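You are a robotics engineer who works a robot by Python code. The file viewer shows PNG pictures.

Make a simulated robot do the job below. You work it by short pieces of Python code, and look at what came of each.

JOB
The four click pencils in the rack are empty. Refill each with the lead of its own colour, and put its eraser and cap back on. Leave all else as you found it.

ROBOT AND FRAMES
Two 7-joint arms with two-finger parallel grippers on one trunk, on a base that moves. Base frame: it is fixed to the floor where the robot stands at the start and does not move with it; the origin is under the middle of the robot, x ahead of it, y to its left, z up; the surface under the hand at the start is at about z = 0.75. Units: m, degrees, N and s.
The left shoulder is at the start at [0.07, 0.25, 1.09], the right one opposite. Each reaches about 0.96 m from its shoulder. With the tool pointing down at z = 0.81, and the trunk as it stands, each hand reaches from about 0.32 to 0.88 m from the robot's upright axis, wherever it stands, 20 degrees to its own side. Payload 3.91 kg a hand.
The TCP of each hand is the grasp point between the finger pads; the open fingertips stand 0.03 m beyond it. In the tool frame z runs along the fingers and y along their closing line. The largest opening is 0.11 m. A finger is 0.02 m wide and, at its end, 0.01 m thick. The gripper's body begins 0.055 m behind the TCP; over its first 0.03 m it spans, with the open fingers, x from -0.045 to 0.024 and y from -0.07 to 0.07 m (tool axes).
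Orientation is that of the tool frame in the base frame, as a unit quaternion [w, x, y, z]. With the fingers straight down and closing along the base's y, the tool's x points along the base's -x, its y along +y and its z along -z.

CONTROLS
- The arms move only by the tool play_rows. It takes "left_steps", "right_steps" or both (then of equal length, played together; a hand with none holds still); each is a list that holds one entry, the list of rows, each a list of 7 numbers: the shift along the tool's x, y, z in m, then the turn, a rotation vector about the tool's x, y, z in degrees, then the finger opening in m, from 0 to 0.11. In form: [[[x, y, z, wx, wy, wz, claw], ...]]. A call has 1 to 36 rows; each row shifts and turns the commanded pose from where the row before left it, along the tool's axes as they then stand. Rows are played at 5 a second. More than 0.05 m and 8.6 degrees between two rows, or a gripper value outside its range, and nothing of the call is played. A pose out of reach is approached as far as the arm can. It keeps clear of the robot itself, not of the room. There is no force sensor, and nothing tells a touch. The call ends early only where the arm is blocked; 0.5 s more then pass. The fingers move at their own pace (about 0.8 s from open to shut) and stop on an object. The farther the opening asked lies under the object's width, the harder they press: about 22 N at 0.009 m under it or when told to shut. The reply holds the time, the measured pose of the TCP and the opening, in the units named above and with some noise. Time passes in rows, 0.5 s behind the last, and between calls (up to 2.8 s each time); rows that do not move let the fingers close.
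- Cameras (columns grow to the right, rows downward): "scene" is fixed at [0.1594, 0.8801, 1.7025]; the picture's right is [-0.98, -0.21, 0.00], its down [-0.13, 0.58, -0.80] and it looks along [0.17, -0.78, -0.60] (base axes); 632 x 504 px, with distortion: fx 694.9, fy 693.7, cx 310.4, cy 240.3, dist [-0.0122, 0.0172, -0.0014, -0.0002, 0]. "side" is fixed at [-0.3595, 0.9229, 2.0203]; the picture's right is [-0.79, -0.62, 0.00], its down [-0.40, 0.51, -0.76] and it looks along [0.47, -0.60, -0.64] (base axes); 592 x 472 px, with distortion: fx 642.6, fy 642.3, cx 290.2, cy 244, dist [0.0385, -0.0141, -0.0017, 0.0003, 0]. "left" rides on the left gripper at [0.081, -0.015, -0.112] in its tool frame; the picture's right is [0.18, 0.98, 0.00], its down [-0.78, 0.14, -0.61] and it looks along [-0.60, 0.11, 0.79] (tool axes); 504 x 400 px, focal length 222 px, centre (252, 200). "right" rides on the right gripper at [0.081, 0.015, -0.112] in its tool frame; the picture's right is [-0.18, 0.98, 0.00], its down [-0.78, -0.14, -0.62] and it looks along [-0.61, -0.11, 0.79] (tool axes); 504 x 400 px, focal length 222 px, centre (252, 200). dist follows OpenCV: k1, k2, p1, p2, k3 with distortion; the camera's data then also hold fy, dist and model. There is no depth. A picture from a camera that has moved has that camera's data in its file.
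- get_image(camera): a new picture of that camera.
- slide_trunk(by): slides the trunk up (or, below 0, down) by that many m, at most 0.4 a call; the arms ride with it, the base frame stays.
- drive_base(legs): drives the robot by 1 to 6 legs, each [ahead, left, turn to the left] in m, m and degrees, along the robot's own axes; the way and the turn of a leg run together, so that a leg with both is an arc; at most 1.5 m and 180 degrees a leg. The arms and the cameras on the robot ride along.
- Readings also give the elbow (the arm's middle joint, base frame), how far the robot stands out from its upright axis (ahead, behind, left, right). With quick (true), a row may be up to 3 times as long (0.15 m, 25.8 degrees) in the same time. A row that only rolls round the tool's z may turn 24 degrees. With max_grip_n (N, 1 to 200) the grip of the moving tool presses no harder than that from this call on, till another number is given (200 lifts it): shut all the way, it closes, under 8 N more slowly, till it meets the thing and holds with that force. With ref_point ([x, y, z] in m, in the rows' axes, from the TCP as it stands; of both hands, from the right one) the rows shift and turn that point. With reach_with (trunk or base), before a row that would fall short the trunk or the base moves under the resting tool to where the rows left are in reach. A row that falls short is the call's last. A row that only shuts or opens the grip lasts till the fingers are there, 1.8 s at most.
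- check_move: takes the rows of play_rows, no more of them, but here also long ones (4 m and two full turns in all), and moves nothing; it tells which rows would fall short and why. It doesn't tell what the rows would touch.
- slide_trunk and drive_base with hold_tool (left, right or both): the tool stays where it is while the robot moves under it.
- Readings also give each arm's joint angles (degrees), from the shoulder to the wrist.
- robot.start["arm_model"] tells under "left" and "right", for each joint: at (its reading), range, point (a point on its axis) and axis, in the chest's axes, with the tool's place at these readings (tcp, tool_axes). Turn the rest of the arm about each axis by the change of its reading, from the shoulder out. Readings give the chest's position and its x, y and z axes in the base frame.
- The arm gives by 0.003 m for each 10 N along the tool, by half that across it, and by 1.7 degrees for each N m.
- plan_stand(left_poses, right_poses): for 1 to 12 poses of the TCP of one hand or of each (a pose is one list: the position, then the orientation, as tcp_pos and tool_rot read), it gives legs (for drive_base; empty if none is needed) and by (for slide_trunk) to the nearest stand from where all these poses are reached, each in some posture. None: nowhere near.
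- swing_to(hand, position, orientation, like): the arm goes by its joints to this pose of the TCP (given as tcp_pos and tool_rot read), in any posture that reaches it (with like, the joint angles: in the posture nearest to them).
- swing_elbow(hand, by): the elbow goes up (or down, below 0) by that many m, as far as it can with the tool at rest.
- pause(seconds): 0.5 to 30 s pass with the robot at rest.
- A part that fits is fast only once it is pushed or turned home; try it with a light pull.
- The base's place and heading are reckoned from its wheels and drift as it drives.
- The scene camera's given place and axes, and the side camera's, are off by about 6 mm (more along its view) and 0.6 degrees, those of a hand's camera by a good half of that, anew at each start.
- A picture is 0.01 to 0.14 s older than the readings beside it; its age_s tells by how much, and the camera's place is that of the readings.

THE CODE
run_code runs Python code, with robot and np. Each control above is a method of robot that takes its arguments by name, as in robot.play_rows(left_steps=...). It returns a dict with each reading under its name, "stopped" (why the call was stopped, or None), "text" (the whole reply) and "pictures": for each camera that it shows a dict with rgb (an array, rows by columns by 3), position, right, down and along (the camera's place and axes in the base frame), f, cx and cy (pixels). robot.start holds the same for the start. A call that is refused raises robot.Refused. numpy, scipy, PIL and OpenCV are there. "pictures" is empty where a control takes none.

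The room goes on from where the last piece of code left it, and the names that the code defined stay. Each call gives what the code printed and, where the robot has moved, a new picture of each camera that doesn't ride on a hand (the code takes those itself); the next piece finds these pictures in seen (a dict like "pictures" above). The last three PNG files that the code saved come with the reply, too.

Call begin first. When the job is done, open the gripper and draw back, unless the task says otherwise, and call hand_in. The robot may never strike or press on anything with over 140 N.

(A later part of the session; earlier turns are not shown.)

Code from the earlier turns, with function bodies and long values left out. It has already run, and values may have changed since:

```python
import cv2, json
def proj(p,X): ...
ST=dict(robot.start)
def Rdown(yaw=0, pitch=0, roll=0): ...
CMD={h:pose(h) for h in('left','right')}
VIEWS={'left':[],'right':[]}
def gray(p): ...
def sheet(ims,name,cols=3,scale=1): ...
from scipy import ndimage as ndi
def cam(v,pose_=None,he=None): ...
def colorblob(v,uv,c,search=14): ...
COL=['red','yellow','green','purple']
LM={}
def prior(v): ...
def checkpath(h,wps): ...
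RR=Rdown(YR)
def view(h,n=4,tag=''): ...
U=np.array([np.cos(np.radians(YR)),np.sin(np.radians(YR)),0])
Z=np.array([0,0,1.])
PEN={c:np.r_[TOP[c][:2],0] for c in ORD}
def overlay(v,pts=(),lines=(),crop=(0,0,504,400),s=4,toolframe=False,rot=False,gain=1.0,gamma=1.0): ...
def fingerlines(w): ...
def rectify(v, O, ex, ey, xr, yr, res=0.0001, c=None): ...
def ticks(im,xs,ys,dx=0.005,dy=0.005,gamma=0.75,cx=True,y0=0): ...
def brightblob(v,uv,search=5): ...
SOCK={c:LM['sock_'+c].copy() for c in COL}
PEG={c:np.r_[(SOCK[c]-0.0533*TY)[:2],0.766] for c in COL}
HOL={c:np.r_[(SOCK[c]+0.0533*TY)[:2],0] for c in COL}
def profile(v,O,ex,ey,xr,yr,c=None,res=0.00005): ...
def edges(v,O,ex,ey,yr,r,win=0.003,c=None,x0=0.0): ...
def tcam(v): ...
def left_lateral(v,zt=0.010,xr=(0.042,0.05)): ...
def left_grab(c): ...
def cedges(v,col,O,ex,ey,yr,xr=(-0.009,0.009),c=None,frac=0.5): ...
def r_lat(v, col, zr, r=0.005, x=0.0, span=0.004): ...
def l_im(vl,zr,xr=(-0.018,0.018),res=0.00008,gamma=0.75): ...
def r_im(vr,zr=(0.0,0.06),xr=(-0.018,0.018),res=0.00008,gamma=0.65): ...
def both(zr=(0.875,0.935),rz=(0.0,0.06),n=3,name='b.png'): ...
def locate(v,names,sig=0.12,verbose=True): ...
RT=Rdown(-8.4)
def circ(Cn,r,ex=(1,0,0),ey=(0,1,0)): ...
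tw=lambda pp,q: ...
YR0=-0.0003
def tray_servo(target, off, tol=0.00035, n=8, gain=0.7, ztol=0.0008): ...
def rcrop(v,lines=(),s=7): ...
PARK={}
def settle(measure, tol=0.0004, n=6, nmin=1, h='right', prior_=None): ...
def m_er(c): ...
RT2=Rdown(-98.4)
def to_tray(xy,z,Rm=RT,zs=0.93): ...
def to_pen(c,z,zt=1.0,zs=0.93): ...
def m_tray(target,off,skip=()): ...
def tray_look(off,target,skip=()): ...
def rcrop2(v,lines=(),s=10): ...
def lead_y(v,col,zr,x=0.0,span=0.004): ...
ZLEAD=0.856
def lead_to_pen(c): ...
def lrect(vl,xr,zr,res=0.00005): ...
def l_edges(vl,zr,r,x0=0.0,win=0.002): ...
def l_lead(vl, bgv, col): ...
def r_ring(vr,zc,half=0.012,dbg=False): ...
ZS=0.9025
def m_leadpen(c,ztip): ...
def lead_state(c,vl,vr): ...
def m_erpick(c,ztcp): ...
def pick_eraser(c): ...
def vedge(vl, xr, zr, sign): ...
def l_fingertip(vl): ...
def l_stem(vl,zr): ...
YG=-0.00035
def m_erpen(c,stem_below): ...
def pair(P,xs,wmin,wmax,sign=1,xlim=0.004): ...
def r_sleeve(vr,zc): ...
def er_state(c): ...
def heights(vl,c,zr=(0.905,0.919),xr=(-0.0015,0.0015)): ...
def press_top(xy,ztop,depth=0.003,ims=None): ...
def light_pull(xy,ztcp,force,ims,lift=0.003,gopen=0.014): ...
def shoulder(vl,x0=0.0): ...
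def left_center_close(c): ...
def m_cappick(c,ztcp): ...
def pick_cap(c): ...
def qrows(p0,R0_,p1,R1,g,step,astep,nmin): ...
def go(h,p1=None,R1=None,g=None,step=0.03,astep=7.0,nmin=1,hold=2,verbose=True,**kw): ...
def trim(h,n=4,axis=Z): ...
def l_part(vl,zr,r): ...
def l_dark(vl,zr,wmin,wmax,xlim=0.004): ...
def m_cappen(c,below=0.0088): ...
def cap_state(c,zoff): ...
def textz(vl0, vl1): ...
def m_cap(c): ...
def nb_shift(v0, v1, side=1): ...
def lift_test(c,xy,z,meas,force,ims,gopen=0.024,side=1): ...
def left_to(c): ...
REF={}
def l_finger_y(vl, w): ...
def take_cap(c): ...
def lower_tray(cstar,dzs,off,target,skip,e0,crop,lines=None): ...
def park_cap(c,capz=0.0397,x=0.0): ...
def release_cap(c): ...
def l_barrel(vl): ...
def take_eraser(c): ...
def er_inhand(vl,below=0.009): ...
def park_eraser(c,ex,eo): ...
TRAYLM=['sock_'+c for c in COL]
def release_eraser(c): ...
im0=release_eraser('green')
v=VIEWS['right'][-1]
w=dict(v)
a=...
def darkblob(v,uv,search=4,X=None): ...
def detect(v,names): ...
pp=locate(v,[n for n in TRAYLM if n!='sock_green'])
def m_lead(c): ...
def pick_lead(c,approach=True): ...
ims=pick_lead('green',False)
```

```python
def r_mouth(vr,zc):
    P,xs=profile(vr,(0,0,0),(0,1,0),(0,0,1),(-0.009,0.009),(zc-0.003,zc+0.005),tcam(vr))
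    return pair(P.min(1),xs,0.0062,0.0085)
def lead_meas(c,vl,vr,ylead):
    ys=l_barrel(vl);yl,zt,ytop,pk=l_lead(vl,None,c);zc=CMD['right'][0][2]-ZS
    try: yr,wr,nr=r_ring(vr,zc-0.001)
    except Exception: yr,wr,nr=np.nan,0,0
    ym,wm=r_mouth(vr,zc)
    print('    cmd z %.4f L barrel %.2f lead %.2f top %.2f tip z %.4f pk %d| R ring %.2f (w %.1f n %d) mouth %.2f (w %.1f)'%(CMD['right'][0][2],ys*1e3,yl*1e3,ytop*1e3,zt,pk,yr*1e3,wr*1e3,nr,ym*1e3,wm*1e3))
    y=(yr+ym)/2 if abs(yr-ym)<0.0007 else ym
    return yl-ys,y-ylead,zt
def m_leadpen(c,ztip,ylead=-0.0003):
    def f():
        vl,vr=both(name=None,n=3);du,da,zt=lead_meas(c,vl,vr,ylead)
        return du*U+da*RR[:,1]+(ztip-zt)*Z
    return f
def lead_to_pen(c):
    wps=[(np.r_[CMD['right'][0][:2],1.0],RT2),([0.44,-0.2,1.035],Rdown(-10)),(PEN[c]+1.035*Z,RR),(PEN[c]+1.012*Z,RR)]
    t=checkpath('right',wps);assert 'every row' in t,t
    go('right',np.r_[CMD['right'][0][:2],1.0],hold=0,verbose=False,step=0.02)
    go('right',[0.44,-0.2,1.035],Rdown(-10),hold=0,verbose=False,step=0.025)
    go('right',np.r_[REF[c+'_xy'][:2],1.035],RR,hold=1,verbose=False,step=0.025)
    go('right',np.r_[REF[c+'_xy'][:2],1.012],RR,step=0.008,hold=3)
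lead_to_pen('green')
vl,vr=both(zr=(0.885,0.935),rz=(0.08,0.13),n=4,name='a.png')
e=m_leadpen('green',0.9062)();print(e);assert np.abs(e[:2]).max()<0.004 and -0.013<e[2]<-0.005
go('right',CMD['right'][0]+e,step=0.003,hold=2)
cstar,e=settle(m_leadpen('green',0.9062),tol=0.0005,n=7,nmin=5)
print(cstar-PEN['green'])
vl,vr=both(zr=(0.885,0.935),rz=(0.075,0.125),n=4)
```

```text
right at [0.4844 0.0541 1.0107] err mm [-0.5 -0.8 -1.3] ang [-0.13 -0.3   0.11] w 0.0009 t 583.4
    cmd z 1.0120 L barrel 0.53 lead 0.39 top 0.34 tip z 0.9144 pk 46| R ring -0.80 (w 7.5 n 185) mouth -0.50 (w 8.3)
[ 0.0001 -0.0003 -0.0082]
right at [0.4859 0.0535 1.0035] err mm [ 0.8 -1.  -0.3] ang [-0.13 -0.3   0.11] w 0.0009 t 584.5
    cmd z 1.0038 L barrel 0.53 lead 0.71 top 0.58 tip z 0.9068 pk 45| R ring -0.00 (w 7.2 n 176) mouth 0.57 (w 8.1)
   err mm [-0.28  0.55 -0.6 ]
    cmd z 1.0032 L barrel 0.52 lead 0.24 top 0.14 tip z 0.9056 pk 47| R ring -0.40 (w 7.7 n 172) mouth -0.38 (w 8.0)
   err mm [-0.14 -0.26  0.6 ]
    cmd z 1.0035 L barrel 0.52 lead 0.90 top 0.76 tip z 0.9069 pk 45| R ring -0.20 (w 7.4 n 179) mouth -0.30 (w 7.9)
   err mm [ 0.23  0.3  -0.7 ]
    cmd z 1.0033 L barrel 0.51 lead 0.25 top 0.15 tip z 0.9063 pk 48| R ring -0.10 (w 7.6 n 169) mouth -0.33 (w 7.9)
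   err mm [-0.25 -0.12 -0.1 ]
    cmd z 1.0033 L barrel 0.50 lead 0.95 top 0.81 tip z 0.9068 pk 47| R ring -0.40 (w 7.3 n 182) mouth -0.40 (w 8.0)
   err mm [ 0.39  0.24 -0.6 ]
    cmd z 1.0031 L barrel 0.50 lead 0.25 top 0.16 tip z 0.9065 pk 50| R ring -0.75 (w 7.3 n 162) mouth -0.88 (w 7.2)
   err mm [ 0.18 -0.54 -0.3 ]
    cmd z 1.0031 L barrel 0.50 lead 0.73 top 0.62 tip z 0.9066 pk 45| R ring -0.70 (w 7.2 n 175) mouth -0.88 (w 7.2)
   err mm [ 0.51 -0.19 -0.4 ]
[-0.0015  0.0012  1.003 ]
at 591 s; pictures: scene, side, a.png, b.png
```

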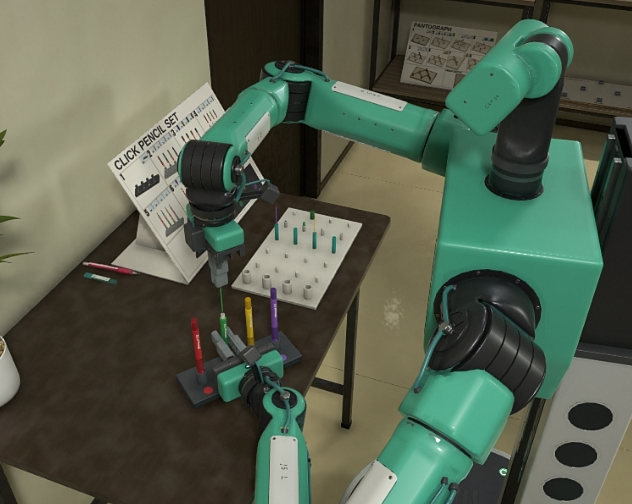

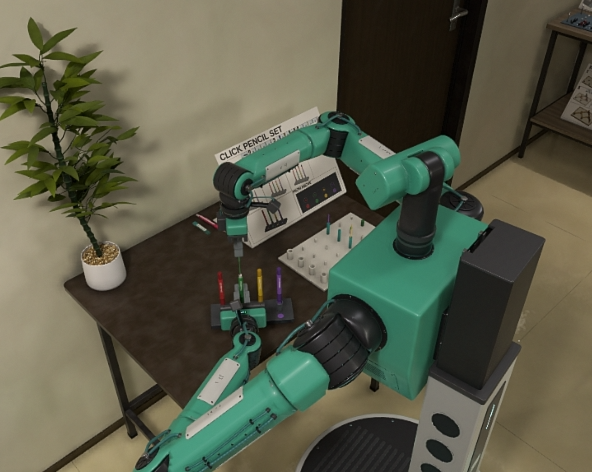

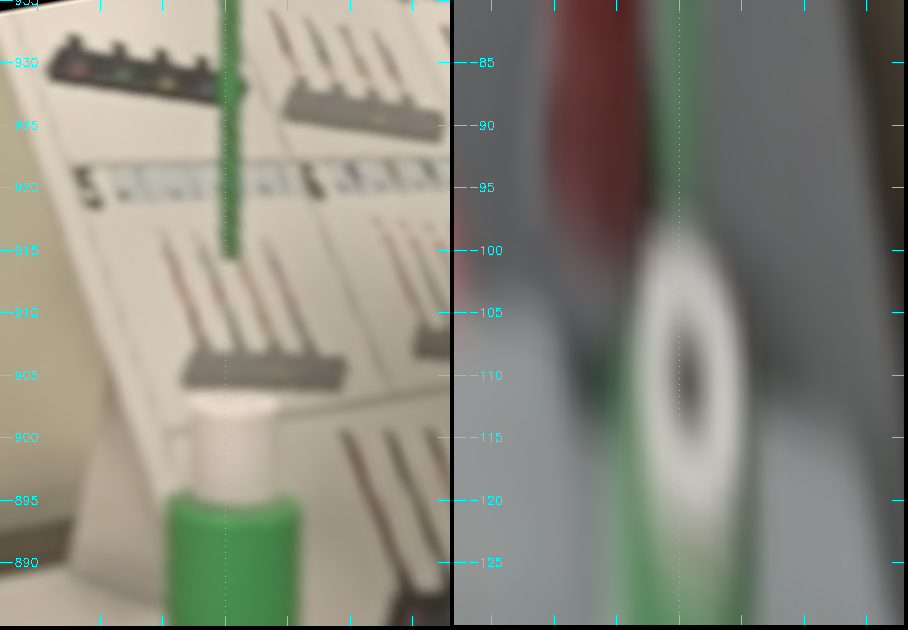

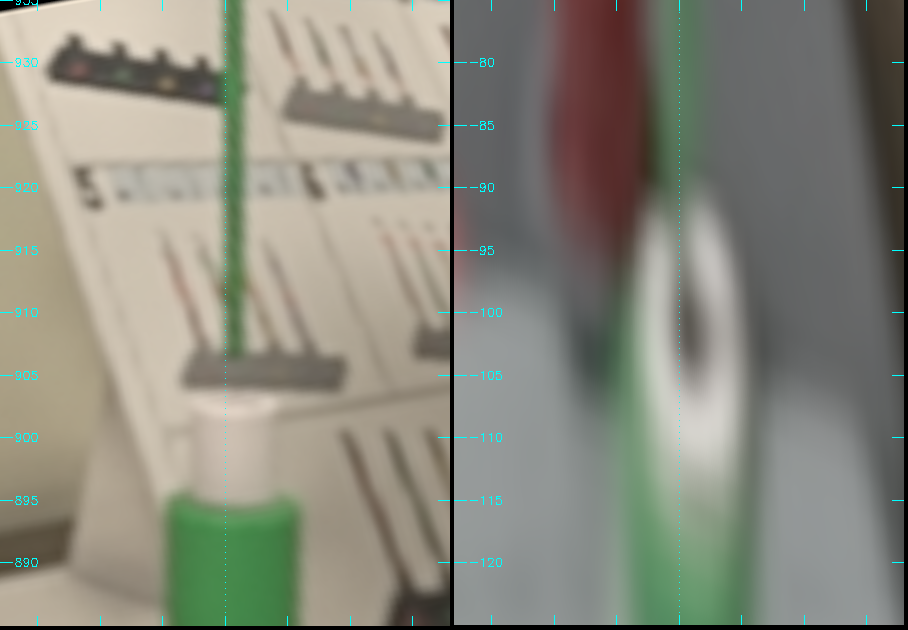

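```python
def feed_lead(c,cstar,ylead=-0.00015):
    ims=[];cs=[cstar[:2].copy()]*4;xy=cstar[:2].copy()
    for dz in(0.0025,0.0045,0.0065,0.010,0.018,0.032):
        go('right',np.r_[xy,cstar[2]-dz],step=0.001 if dz<0.011 else 0.002,hold=2,verbose=False)
        vl,vr=both(name=None);du,da,zt=lead_meas(c,vl,vr,ylead)
        if dz in(0.0045,0.010,0.032):ims+=[l_im(vl,(0.89,0.93),(-0.008,0.008)),r_im(vr,(0.075-dz*0.9,0.115-dz*0.9),(-0.008,0.008))]
        if dz>0.004 and np.hypot(du,da)>0.00125:print('OFF',du,da);return ims,False
        cs.append(xy+(du*U+da*RR[:,1])[:2]);xy=np.mean(cs,0)
    go('right',np.r_[xy,cstar[2]-0.046],step=0.002,hold=1,verbose=False)
    return ims,True
ims,ok=feed_lead('green',cstar-0.00015*RR[:,1])
if ok:
    vl,vr=both(name=None);ims+=[l_im(vl,(0.89,0.93),(-0.008,0.008))]
    go('right',g=0.014,hold=4)
    vl,vr=both(name=None);ims+=[l_im(vl,(0.89,0.93),(-0.008,0.008)),r_im(vr,(0.035,0.075),(-0.008,0.008))]
sheet(ims,'b.png',9)
```

```text
cmd z 1.0005 L barrel 0.49 lead 0.60 top 0.45 tip z 0.9038 pk 46| R ring -0.00 (w 7.5 n 177) mouth -0.30 (w 7.9)
    cmd z 0.9985 L barrel 0.49 lead 0.98 top 0.80 tip z 0.9035 pk 46| R ring -0.55 (w 7.2 n 168) mouth -0.45 (w 7.9)
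    cmd z 0.9965 L barrel 0.48 lead 0.86 top 0.69 tip z 0.9035 pk 47| R ring -0.10 (w 7.5 n 176) mouth -0.28 (w 7.7)
    cmd z 0.9930 L barrel 0.48 lead 0.38 top 0.22 tip z 0.9035 pk 49| R ring -0.10 (w 7.6 n 161) mouth -0.25 (w 7.7)
    cmd z 0.9850 L barrel 0.48 lead 0.70 top 0.54 tip z 0.9035 pk 48| R ring -0.60 (w 6.8 n 135) mouth -0.63 (w 8.1)
    cmd z 0.9710 L barrel 0.47 lead -0.21 top -0.37 tip z 0.9035 pk 45| R ring -0.50 (w 7.8 n 156) mouth -0.55 (w 7.9)
right at [0.4849 0.055  0.9573] err mm [-0.4  0.2  0.3] ang [-0.28 -0.24  0.11] w 0.014 t 602.1
at 602 s; pictures: scene, side, b.png
```

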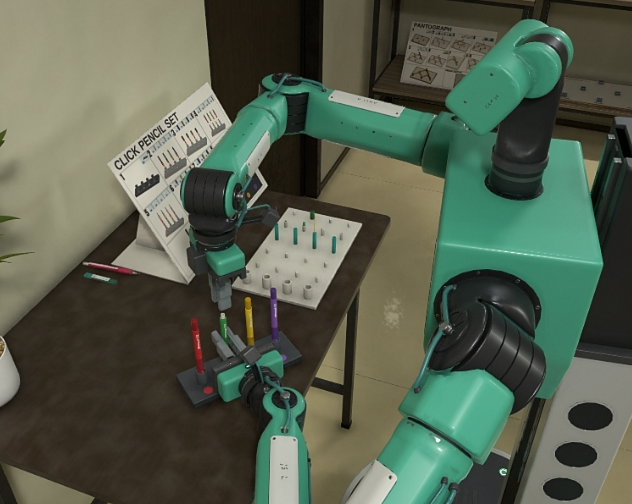

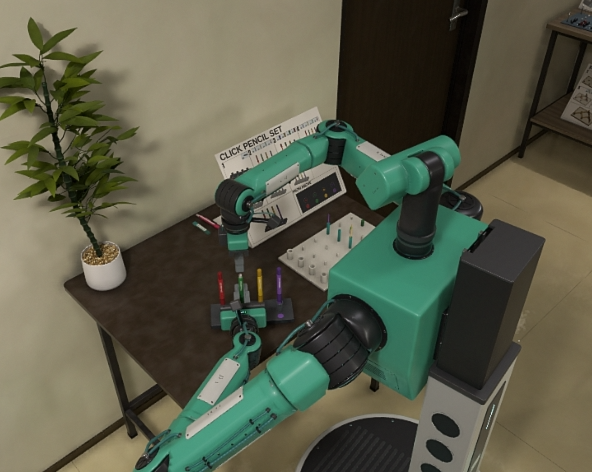

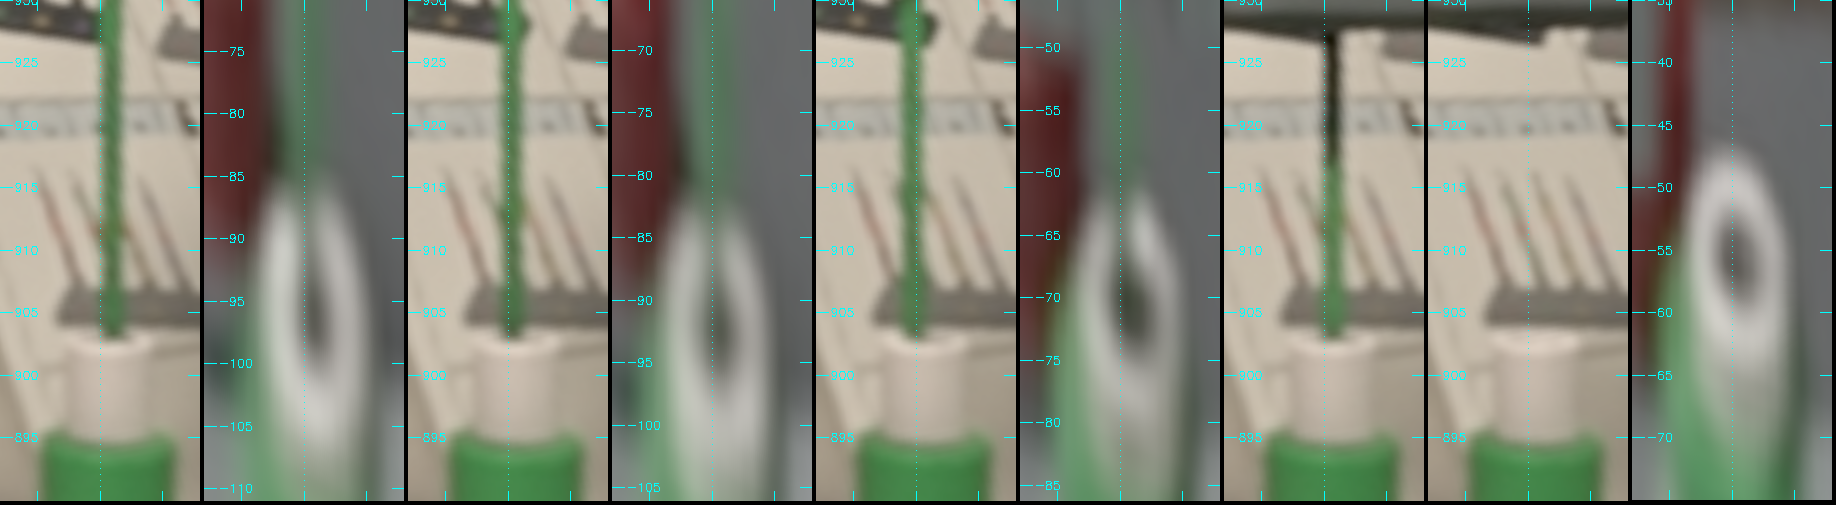

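```python
def pick_eraser(c):
    go('right',g=0.016,hold=0,verbose=False)
    zt=SOCK[c][2]+0.0326
    to_tray(PARK['er_'+c],zt+0.015,RT2)
    v,e=tray_look([0,YR0,0.03],np.r_[SOCK[c][:2],zt-0.03],['sock_'+c]);assert np.abs(e[:2]).max()<0.004 and abs(e[2]-0.015)<0.004
    go('right',CMD['right'][0]-e*[0.7,0.7,1],RT2,step=0.005,hold=2)
    cstar,e=settle(m_erpick(c,zt),tol=0.0005,n=8)
    assert np.abs(e).max()<0.0012
    v=view('right');ims=[r_im(v,(0.005,0.055),(-0.012,0.012))]
    go('right',g=0.010,hold=2,verbose=False)
    go('right',g=0.0,hold=6,max_grip_n=15)
    assert 0.0045<ST['right_gripper_width']<0.0061
    v=view('right');ims.append(r_im(v,(0.005,0.055),(-0.012,0.012)))
    go('right',np.r_[cstar[:2],CMD['right'][0][2]+0.012],step=0.002,hold=2,verbose=False)
    v=view('right');ims.append(r_im(v,(0.005,0.055),(-0.012,0.012)))
    return ims
def m_erpen(c,stem_below):
    def f():
        vl,vr=both(name=None,n=3)
        ys=l_barrel(vl);zf=l_fingertip(vl)
        yl,wl=l_stem(vl,(zf-stem_below+0.001,zf-stem_below+0.0045))
        zc=CMD['right'][0][2]-ZS
        yr,wr=r_sleeve(vr,zc);mb=r_lat(vr,c,(zc+0.020,zc+0.028),r=0.0053)
        print('    L barrel %.2f stem %.2f (w %.1f) finger %.4f cmd %.4f| R sleeve %.2f (w %.1f) barrel'%(ys*1e3,yl*1e3,wl*1e3,zf,CMD['right'][0][2],yr*1e3,wr*1e3),mb)
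        f.zf.append(zf-CMD['right'][0][2])
        return (yl-ys)*U+(yr-YG)*RR[:,1]
    f.zf=[]
    return f
ims=pick_eraser('green')
to_pen('green',0.958);trim('right',4)
go('right',np.r_[REF['green_xy'][:2],0.953],RR,hold=2)
vl,vr=both(name=None,n=4);ex,eo=er_inhand(vl,0.0085)
f=m_erpen('green',eo)
cstar,e=settle(f,tol=0.0005,n=7,nmin=5)
vl,vr=both(name=None,n=4)
sheet(ims+[l_im(vl,(0.885,0.935),(-0.012,0.016)),r_im(vr,(0.025,0.075),(-0.012,0.012))],'b.png',5)
```

```text
right at [ 0.451  -0.4099  0.8208] err mm [ 1.1  0.5 -1.5] ang [0.   0.   0.21] w 0.0163 t 612.1
  at 3 [ 0.21 -0.01 15.15] read z 0.8208 cmd z 0.8223
right at [ 0.4506 -0.4103  0.8074] err mm [0.8 0.1 0.2] ang [0.   0.   0.21] w 0.0163 t 613.4
    model -0.1 seen [ 0.3   6.16 -0.1   5.4 ] 3
   err mm [ 0.33 -0.5  -0.57]
    model -0.95 seen [-0.84  5.94 -1.08  5.25] 3
   err mm [-0.66  0.06  0.3 ]
    model -0.76 seen [-0.59  6.35 -0.95  5.3 ] 3
   err mm [-0.51 -0.25  0.38]
    model -0.46 seen [-0.41  6.05 -0.73  5.25] 3
   err mm [-0.12  1.02 -0.07]
    model -0.53 seen [-0.34  6.25 -0.7   5.4 ] 3
   err mm [-0.21  0.07 -0.17]
right at [ 0.4514 -0.4124  0.8056] err mm [ 1.7 -1.8 -1.3] ang [ 0.22 -0.26  0.21] w 0.0048 t 620.7
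right at [0.4871 0.054  0.9569] err mm [ 0.9 -0.7 -1.1] ang [-0.02 -0.26 -0.25] w 0.0048 t 631.5
 trim right [ 0.2 -1.  -0.4] [-0.02 -0.26 -0.25]
right at [0.4854 0.0551 0.9519] err mm [ 0.5  0.2 -1. ] ang [-0.02 -0.26 -0.25] w 0.0048 t 635.9
stem y 0.10 w 3.2 finger -0.57 (w 20.5) sticks out 8.4
    L barrel 0.50 stem 0.10 (w 3.2) finger 0.9230 cmd 0.9529| R sleeve -2.45 (w 8.0) barrel [-3.   10.27 -2.25 10.  ]
   err mm [ 1.18 -1.78 -0.  ]
    L barrel 0.50 stem 0.62 (w 3.1) finger 0.9234 cmd 0.9529| R sleeve 0.05 (w 8.0) barrel [-0.27  9.96  0.32 10.55]
   err mm [-0.19  0.38  0.  ]
    L barrel 0.49 stem -0.08 (w 3.1) finger 0.9234 cmd 0.9529| R sleeve -0.55 (w 7.6) barrel [-0.89 10.34 -0.38 10.35]
   err mm [-0.27 -0.54 -0.  ]
    L barrel 0.50 stem -0.53 (w 3.2) finger 0.9237 cmd 0.9529| R sleeve -0.80 (w 8.0) barrel [-1.23 10.4  -0.75 10.5 ]
   err mm [-0.42 -1.04 -0.  ]
    L barrel 0.48 stem -0.08 (w 3.1) finger 0.9241 cmd 0.9529| R sleeve -1.25 (w 7.5) barrel [-1.58 10.3  -1.03 10.65]
   err mm [ 0.23 -1.03 -0.  ]
    L barrel 0.48 stem -0.05 (w 3.2) finger 0.9245 cmd 0.9529| R sleeve -0.35 (w 7.5) barrel [-0.56 10.2  -0.   10.6 ]
   err mm [-0.38 -0.37 -0.  ]
at 642 s; pictures: scene, side, b.png
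```

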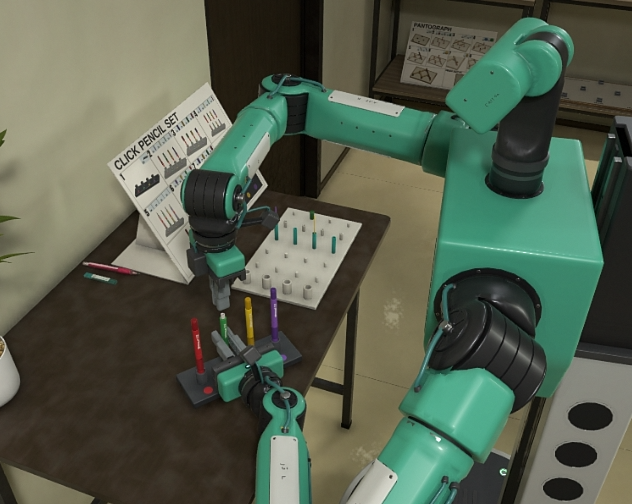

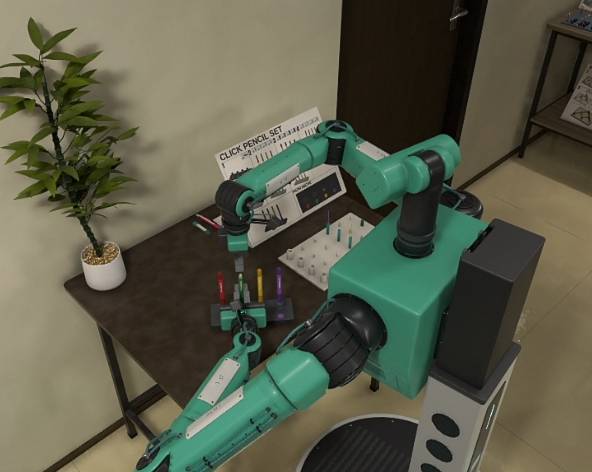

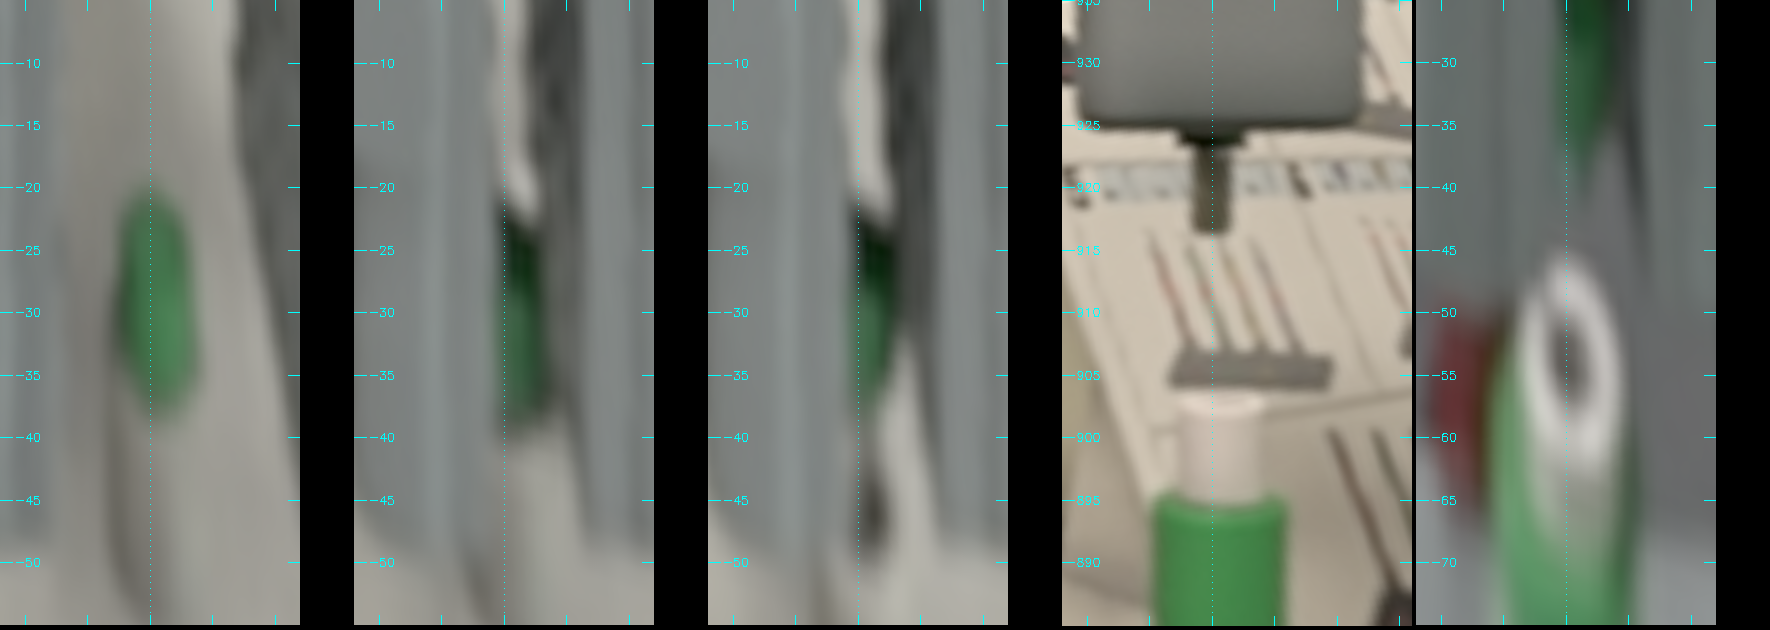

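```python
def er_meas(c,eo):
    vl,vr=both(name=None,n=3)
    ys=l_barrel(vl);zf=l_fingertip(vl)
    lo=max(0.9040,zf-eo+0.001);hi=min(zf-0.0025,max(lo+0.001,zf-eo+0.0045))
    yl,wl=l_stem(vl,(lo,hi)) if hi>lo+0.0004 else (ys,0)
    zc=CMD['right'][0][2]-ZS;z0=max(0.060,zc+0.02);mb=r_lat(vr,c,(z0,z0+0.008),r=0.0053);yb=(0.3*mb[0]+0.7*mb[2])*1e-3
    print('  cmd %.4f finger %.4f (%.1f) dU %.2f (w %.1f) dA %.2f w %s'%(CMD['right'][0][2],zf,(zf-CMD['right'][0][2])*1e3,(yl-ys)*1e3,wl*1e3,(yb-YG)*1e3,ST['right_gripper_width']))
    return vl,vr,zf,yl-ys,yb-YG
def insert_eraser(c,cstar,eo,zf_off,ZM=0.9030):
    # ZM: mouth height in the left view
    xy=cstar[:2].copy();cs=[xy.copy()]*3;ims=[]
    zcontact=ZM+eo-zf_off
    for k in range(4):
        go('right',np.r_[xy,zcontact+(0.002 if k%2==0 else 0.0012)],step=0.003,hold=2,verbose=False)
        vl,vr,zf,du,da=er_meas(c,eo);cs.append(xy+(du*U+da*RR[:,1])[:2]);xy=np.mean(cs,0)
        if k>=1 and np.hypot(du,da)<0.0005:break
    off0=zf-CMD['right'][0][2];ims.append(l_im(vl,(0.89,0.92),(-0.010,0.014),gamma=0.6))
    for d in(0.0006,0.0022,0.004):
        go('right',np.r_[xy,zcontact-d],step=0.001,hold=2,verbose=False)
        vl,vr,zf,du,da=er_meas(c,eo);ims.append(l_im(vl,(0.89,0.92),(-0.010,0.014),gamma=0.6))
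        if zf-CMD['right'][0][2]>off0+0.0013:print('LAG');return ims,False,xy,zcontact
    return ims,True,xy,zcontact
ims,ok,xy,zct=insert_eraser('green',cstar,eo,np.mean(f.zf[-3:])-0.0003)
sheet(ims,'b.png',4);print(ok,zct)
```

```text
cmd 0.9425 finger 0.9128 (-29.7) dU 0.45 (w 2.9) dA 0.36 w 0.0048
  cmd 0.9417 finger 0.9117 (-30.0) dU 0.08 (w 3.1) dA -0.13 w 0.0048
  cmd 0.9399 finger 0.9103 (-29.6) dU 0.07 (w 3.2) dA 0.27 w 0.0048
  cmd 0.9383 finger 0.9090 (-29.4) dU -0.11 (w 3.0) dA 0.34 w 0.0048
  cmd 0.9365 finger 0.9064 (-30.1) dU 0.00 (w 0.0) dA 0.29 w 0.0048
True 0.9405424110613647
at 647 s; pictures: scene, side, b.png
```

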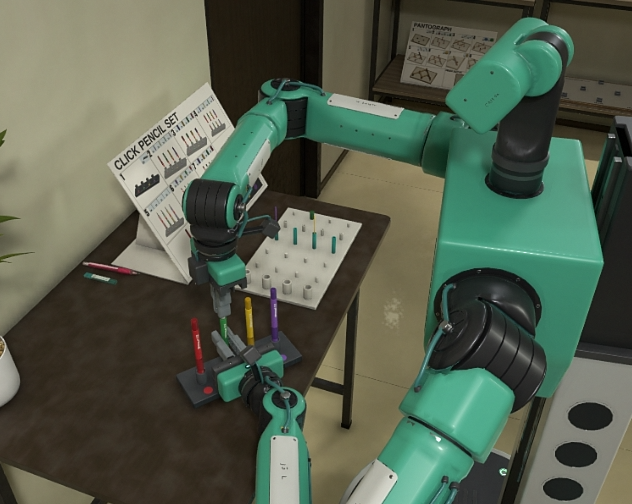

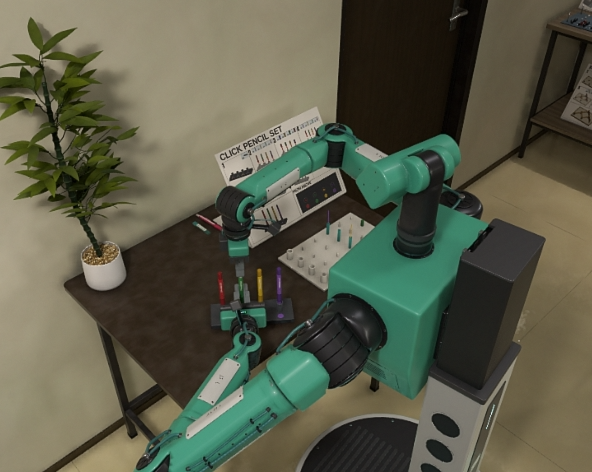

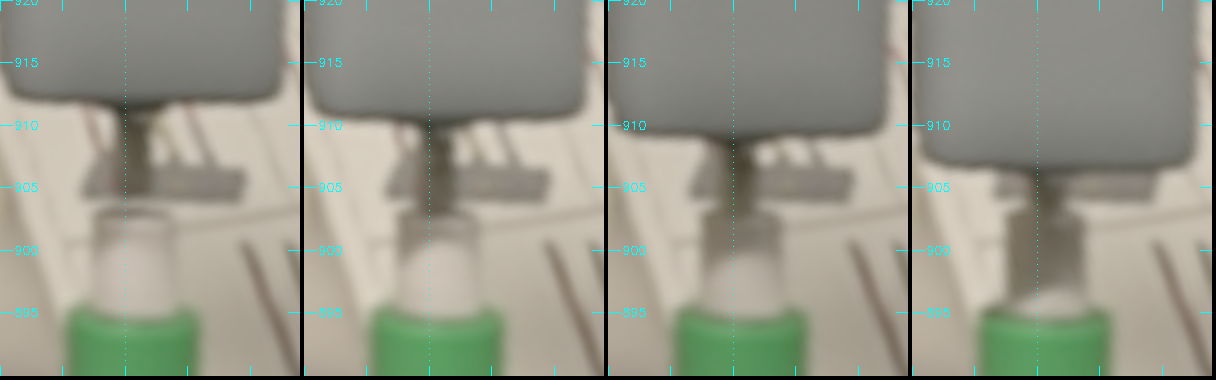

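```python
def press_top(xy,ztop,depth=0.004,ims=None):
    go('right',np.r_[xy[:2],max(CMD['right'][0][2],ztop+0.03+0.008)],step=0.006,hold=0,verbose=False)
    go('right',g=0.0,hold=3,verbose=False,max_grip_n=15)
    go('right',np.r_[xy[:2],ztop+0.03+0.003],step=0.004,hold=2,verbose=False)
    vl=view('left',3);zf=l_fingertip(vl);off=zf-CMD['right'][0][2]
    if abs(off+0.03)>0.002:print('odd fingertip',off);off=-0.03
    zc=ztop-off
    go('right',np.r_[xy[:2],zc-depth],step=0.001,hold=3,verbose=False)
    vl=view('left',3)
    im,xs,zs=lrect(vl,(-0.0075,-0.006),(ztop-0.004,ztop+0.003));P=im.mean(1);G=np.linalg.norm(ndi.gaussian_filter1d(P,5,axis=0,order=1),axis=1);zf2=zs[G.argmax()]
    print('  press: free offset %.1f, cmd %.4f finger %.4f lag %.1f'%(off*1e3,CMD['right'][0][2],zf2,(zf2-CMD['right'][0][2]-off)*1e3))
    if ims is not None:ims.append(l_im(vl,(0.885,0.92),(-0.010,0.012),gamma=0.6))
    go('right',np.r_[xy[:2],zc+0.002],step=0.002,hold=0,verbose=False)
    go('right',np.r_[xy[:2],zc+0.018],step=0.008,hold=2,verbose=False)
def finish_eraser(c,xy,zct,ex,side=1):
    ims=[]
    go('right',np.r_[xy,zct-0.0078],step=0.001,hold=2,verbose=False)
    go('right',g=0.016,hold=3,verbose=False)
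    go('right',np.r_[xy,0.958],step=0.008,hold=2,verbose=False)
    vl=view('left',4);h=heights(vl,c,(0.906,0.914));print('seated',h,'was',heights(REF[c+'_er'],c,(0.906,0.914)))
    ims.append(l_im(vl,(0.885,0.92),(-0.010,0.012)))
    assert h[2]<17.5
    go('left',g=0.02,hold=4,verbose=False)
    vl=view('left',4);h=heights(vl,c,(0.906,0.914));yb=l_barrel(vl);print('freed',h,yb)
    pxy=np.r_[xy,0]-ex*U-(yb-l_barrel(REF[c+'_er']))*U
    press_top(pxy,h[0]*1e-3-0.0003,0.0035,ims)
    rose=lift_test(c,pxy,0.9355,m_er(c),2,ims,0.016,side)
    go('right',g=0.016,hold=3,verbose=False)
    go('right',np.r_[pxy[:2],0.958],step=0.008,hold=1,verbose=False)
    vl=view('left',4);h=heights(vl,c,(0.906,0.914));print('after test',h,l_barrel(vl));ims.append(l_im(vl,(0.885,0.92),(-0.010,0.012)))
    REF[c+'_pxy']=pxy
    sheet(ims,'b.png',6);return rose
rose=finish_eraser('green',xy,zct,ex);print(rose)
```

```text
seated (np.float64(911.09), np.float64(894.71), np.float64(16.38)) was (np.float64(910.78), np.float64(894.24), np.float64(16.54))
freed (np.float64(911.06), np.float64(894.5), np.float64(16.56)) -0.0005487213540018969
  press: free offset -29.9, cmd 0.9372 finger 0.9103 lag 3.0
    [ 1.66  9.47 -0.35  5.7 ]
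   err mm [-0.67  0.68  0.  ]
    [-0.66  6.81 -1.45  6.  ]
   err mm [ 0.53 -0.54 -0.  ]
    [-0.45  7.14 -1.3   5.9 ]
   err mm [ 0.4  -0.41 -0.  ]
    [ 1.23 10.36 -1.18  5.65]
   err mm [-0.23  0.23  0.  ]
right at [0.4847 0.0541 0.9352] err mm [-1.1  0.8 -0.3] ang [ 0.09 -0.21 -0.14] w 0.0057 t 667.9
pencil rose (np.float64(3.2), np.float64(0.5), 0.99) finger rose 3.3 neighbour (np.float64(0.0), np.float64(0.0))
after test (np.float64(911.15), np.float64(894.67), np.float64(16.49)) -0.0004012576725399171
3.2
at 673 s; pictures: scene, side, b.png
```

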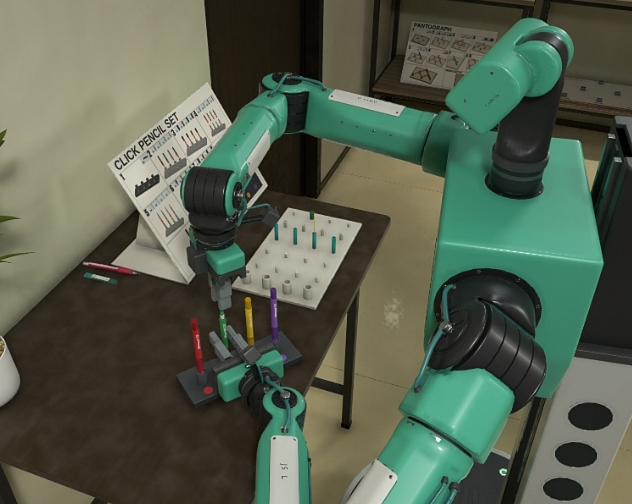

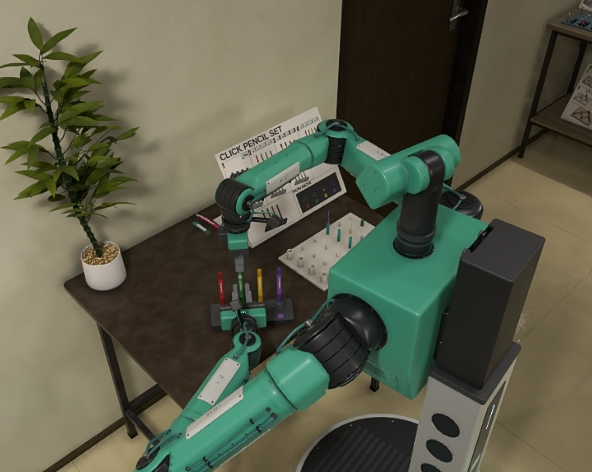

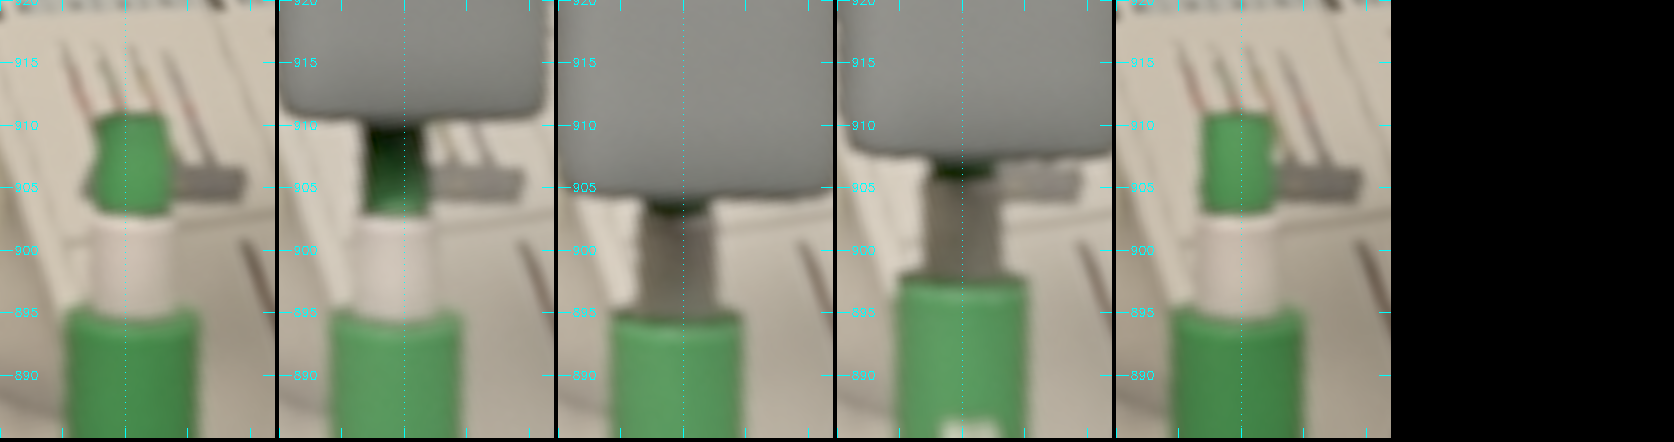

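```python
def pick_cap(c):
    go('right',g=0.022,hold=0,verbose=False)
    zt=0.7985
    to_tray(PARK['cap_'+c],zt+0.027,RT)
    v,e=tray_look([0,YR0,0.03],np.r_[PEG[c][:2],zt-0.03]);assert np.abs(e[:2]).max()<0.004 and abs(e[2]-0.027)<0.004
    go('right',CMD['right'][0]-e*[0.7,0.7,1],RT,step=0.005,hold=2)
    cstar,e=settle(m_cappick(c,zt),tol=0.0005,n=7)
    assert np.abs(e).max()<0.0013
    v=view('right');ims=[r_im(v,(0.005,0.055),(-0.012,0.012))]
    go('right',g=0.0,hold=8,max_grip_n=15)
    assert 0.0095<ST['right_gripper_width']<0.0108
    go('right',CMD['right'][0]+0.015*Z,step=0.002,hold=2,verbose=False)
    v=view('right');ims.append(r_im(v,(0.005,0.055),(-0.012,0.012)))
    return ims
def m_cappen(c):
    def f():
        vl,vr=both(name=None,n=3)
        ys=l_barrel(vl);zc=CMD['right'][0][2]
        zb=vedge(vl,(-0.002,0.002),(zc-0.0435,zc-0.0335),1)
        im,xs,zs=lrect(vl,(-0.011,0.011),(zb+0.001,zb+0.0045));yl,wl=pair(im.min(2).mean(0),xs,0.0093,0.0106,-1,0.004)
        yr,wr=r_sleeve(vr,zc-ZS+0.001);mb=r_lat(vr,c,(zc-ZS+0.020,zc-ZS+0.028),r=0.0053)
        print('    L barrel %.2f cap %.2f (w %.1f) bottom %.4f cmd %.4f| R sleeve %.2f (w %.1f) barrel'%(ys*1e3,yl*1e3,wl*1e3,zb,zc,yr*1e3,wr*1e3),mb)
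        f.zb.append(zb-zc)
        return (yl-ys)*U+((yr+mb[2]*1e-3)/2-YG)*RR[:,1]
    f.zb=[]
    return f
def cap_over(c):
    ims=pick_cap(c)
    to_pen(c,0.966);trim('right',4)
    go('right',np.r_[REF[c+'_pxy'][:2],0.958],RR,hold=2)
    f=m_cappen(c);cstar,e=settle(f,tol=0.0005,n=6,nmin=4)
    vl,vr=both(name=None,n=4)
    sheet(ims+[l_im(vl,(0.885,0.935),(-0.012,0.016)),r_im(vr,(0.03,0.08),(-0.012,0.012))],'b.png',4)
    return cstar,np.mean(f.zb),vl
press_top(REF['green_pxy'],0.9108,0.0035)
cstar,zboff,vl=cap_over('green');print(cstar,zboff,heights(vl,'green',(0.906,0.914)))
```

```text
press: free offset -29.7, cmd 0.9370 finger 0.9101 lag 2.7
right at [ 0.4422 -0.4617  0.8258] err mm [0.2 2.5 0.3] ang [0.25 0.21 0.38] w 0.0222 t 688.0
  at 3 [-1.54  1.55 27.92] read z 0.8258 cmd z 0.8255
right at [ 0.4426 -0.4644  0.7977] err mm [-0.4  0.8  0.1] ang [0.25 0.21 0.38] w 0.0222 t 689.7
    model 0.25 seen [-0.55  9.75 -0.6   8.9 ] 3
   err mm [-0.12 -0.26  0.16]
right at [ 0.444  -0.4632  0.798 ] err mm [1.  2.  0.4] ang [-0.24 -0.1   0.38] w 0.0103 t 692.6
right at [0.4844 0.0561 0.9674] err mm [-1.8  1.4  1.4] ang [-0.11 -0.04  0.22] w 0.0103 t 704.5
 trim right [-0.5  0.5  0.5] [-0.07 -0.12  0.26]
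right at [0.4861 0.0531 0.9581] err mm [0.  0.1 0.1] ang [-0.04  0.11  0.26] w 0.0103 t 710.4
    L barrel -0.63 cap 0.80 (w 9.9) bottom 0.9194 cmd 0.9580| R sleeve 1.30 (w 7.3) barrel [ 0.84 10.03  1.52 10.55]
   err mm [-0.2   2.26  0.  ]
    L barrel -0.64 cap -0.08 (w 10.0) bottom 0.9198 cmd 0.9580| R sleeve -0.73 (w 7.9) barrel [-1.01 10.15 -0.5  10.2 ]
   err mm [0.59 0.21 0.  ]
    L barrel -0.52 cap -0.93 (w 10.1) bottom 0.9193 cmd 0.9580| R sleeve -0.80 (w 8.0) barrel [-1.41 10.32 -0.8  10.5 ]
   err mm [ 0.03 -0.6  -0.  ]
    L barrel -0.60 cap -0.68 (w 10.1) bottom 0.9191 cmd 0.9580| R sleeve -1.60 (w 8.0) barrel [-2.02 10.2  -1.53 10.25]
   err mm [ 0.79 -0.92 -0.  ]
    L barrel -0.64 cap -0.78 (w 10.1) bottom 0.9187 cmd 0.9580| R sleeve -1.23 (w 7.3) barrel [-1.64 10.43 -1.25 10.2 ]
   err mm [ 0.52 -0.73 -0.  ]
    L barrel -0.69 cap 0.20 (w 10.1) bottom 0.9187 cmd 0.9580| R sleeve -1.20 (w 7.5) barrel [-1.4  10.02 -0.85 10.7 ]
   err mm [1.11 0.14 0.  ]
[0.4866 0.0548 0.958 ] -0.038776907685887485 (np.float64(911.11), np.float64(894.72), np.float64(16.39))
at 719 s; pictures: scene, side, b.png
```

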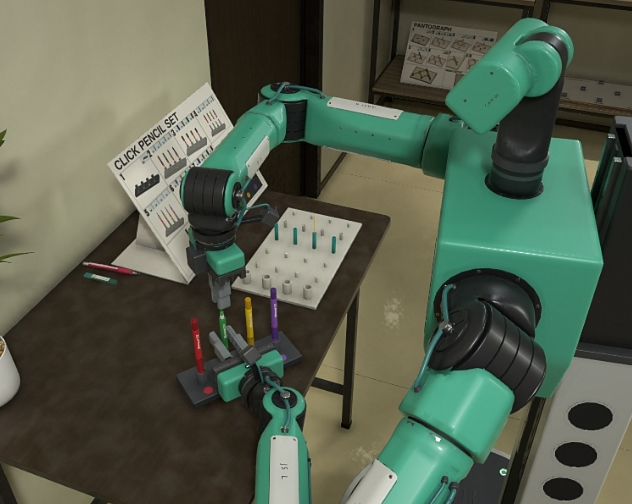

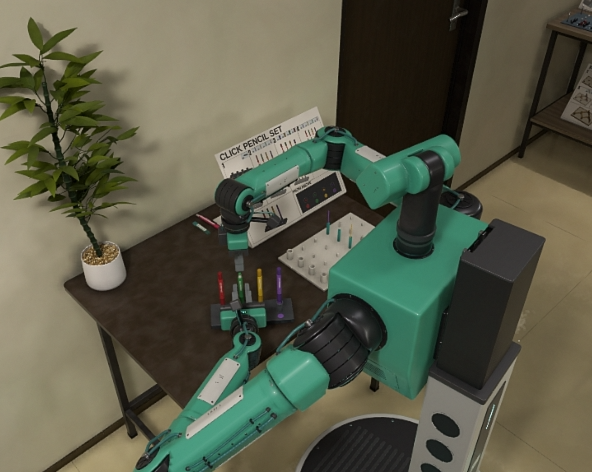

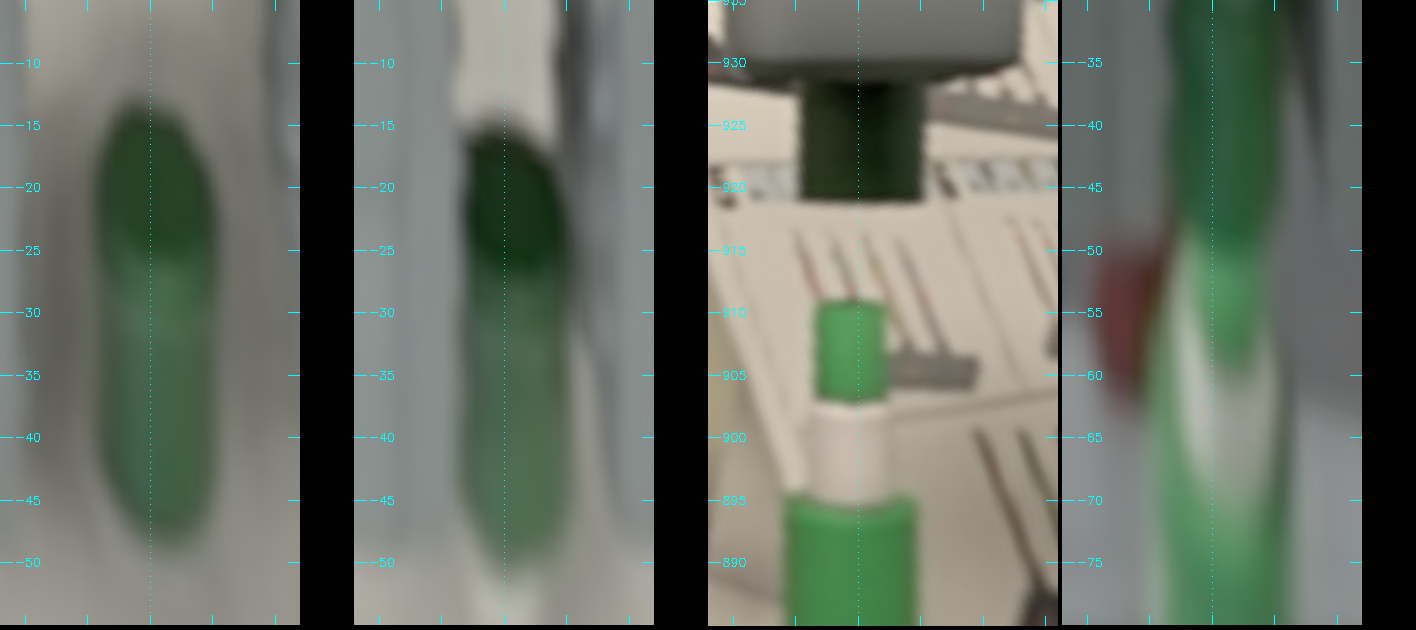

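```python
def settle(measure,tol=0.0004,n=6,nmin=1,h='right'):
    t=None
    for i in range(n):
        e=measure();c_=CMD[h][0]+e;print('   err mm',(e*1000).round(2))
        t=(CMD[h][0]+0.75*e) if t is None else t+0.5*(c_-t)
        if np.abs(e).max()<tol and i+1>=nmin:break
        if i<n-1:
            if np.linalg.norm(t-CMD[h][0])<0.0007: go(h,t+0.0015*Z,hold=0,verbose=False)
            go(h,t,hold=2,verbose=False)
    return t,e
def cap_meas(c,zboff):
    vl,vr=both(name=None,n=3)
    ys=l_barrel(vl);zc=CMD['right'][0][2];zf=l_fingertip(vl)
    im,xs,zs=lrect(vl,(-0.011,0.011),(zf-0.0065,zf-0.002));yl,wl=pair(im.min(2).mean(0),xs,0.0093,0.0106,-1,0.004)
    z0=max(0.060,zc-0.886);mb=r_lat(vr,c,(z0,z0+0.008),r=0.0053);yb=(0.3*mb[0]+0.7*mb[2])*1e-3
    print('  cmd %.4f finger %.4f (%.1f) dU %.2f (w %.1f) dA %.2f w %s'%(zc,zf,(zf-zc)*1e3,(yl-ys)*1e3,wl*1e3,(yb-YG)*1e3,ST['right_gripper_width']))
    return vl,vr,zf,yl-ys,yb-YG
def insert_cap(c,xy,zboff,ztop=0.9110):
    xy=np.array(xy[:2]);ims=[];zct=ztop-zboff
    for k in range(5):
        go('right',np.r_[xy,zct+(0.0025 if k%2==0 else 0.0014)],step=0.003,hold=2,verbose=False)
        vl,vr,zf,du,da=cap_meas(c,zboff);xy=xy+0.5*(du*U+da*RR[:,1])[:2]
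        if k>=1 and np.hypot(du,da)<0.0006:break
    off0=zf-CMD['right'][0][2];ims.append(l_im(vl,(0.885,0.925),(-0.010,0.012),gamma=0.6))
    for d in(0.002,0.006,0.0095,0.0115,0.014):
        go('right',np.r_[xy,zct-d],step=0.001,hold=2,verbose=False)
        vl,vr,zf,du,da=cap_meas(c,zboff);ims.append(l_im(vl,(0.885,0.925),(-0.010,0.012),gamma=0.6))
        if d<0.007:xy=xy+0.4*(du*U+da*RR[:,1])[:2]
        if zf-CMD['right'][0][2]>off0+0.0012:print('LAG');return ims,False,xy,zct
    return ims,True,xy,zct
ims,ok,xy,zct=insert_cap('green',cstar+np.array([0.0003,-0.0003,0]),-0.039)
sheet(ims,'b.png',6);print(ok,zct)
```

```text
cmd 0.9525 finger 0.9228 (-29.7) dU -0.58 (w 9.9) dA 0.83 w 0.0103
  cmd 0.9515 finger 0.9220 (-29.5) dU -0.25 (w 9.9) dA 0.44 w 0.0103
  cmd 0.9480 finger 0.9178 (-30.3) dU -0.24 (w 10.0) dA 0.17 w 0.0103
  cmd 0.9440 finger 0.9139 (-30.1) dU -0.12 (w 9.9) dA 0.14 w 0.0103
  cmd 0.9405 finger 0.9103 (-30.2) dU 0.11 (w 10.0) dA -0.32 w 0.0103
  cmd 0.9385 finger 0.9080 (-30.5) dU -0.07 (w 9.9) dA 0.10 w 0.0103
  cmd 0.9360 finger 0.9052 (-30.9) dU 0.32 (w 9.9) dA 0.14 w 0.0103
True 0.9500000000000001
at 730 s; pictures: scene, side, b.png
```

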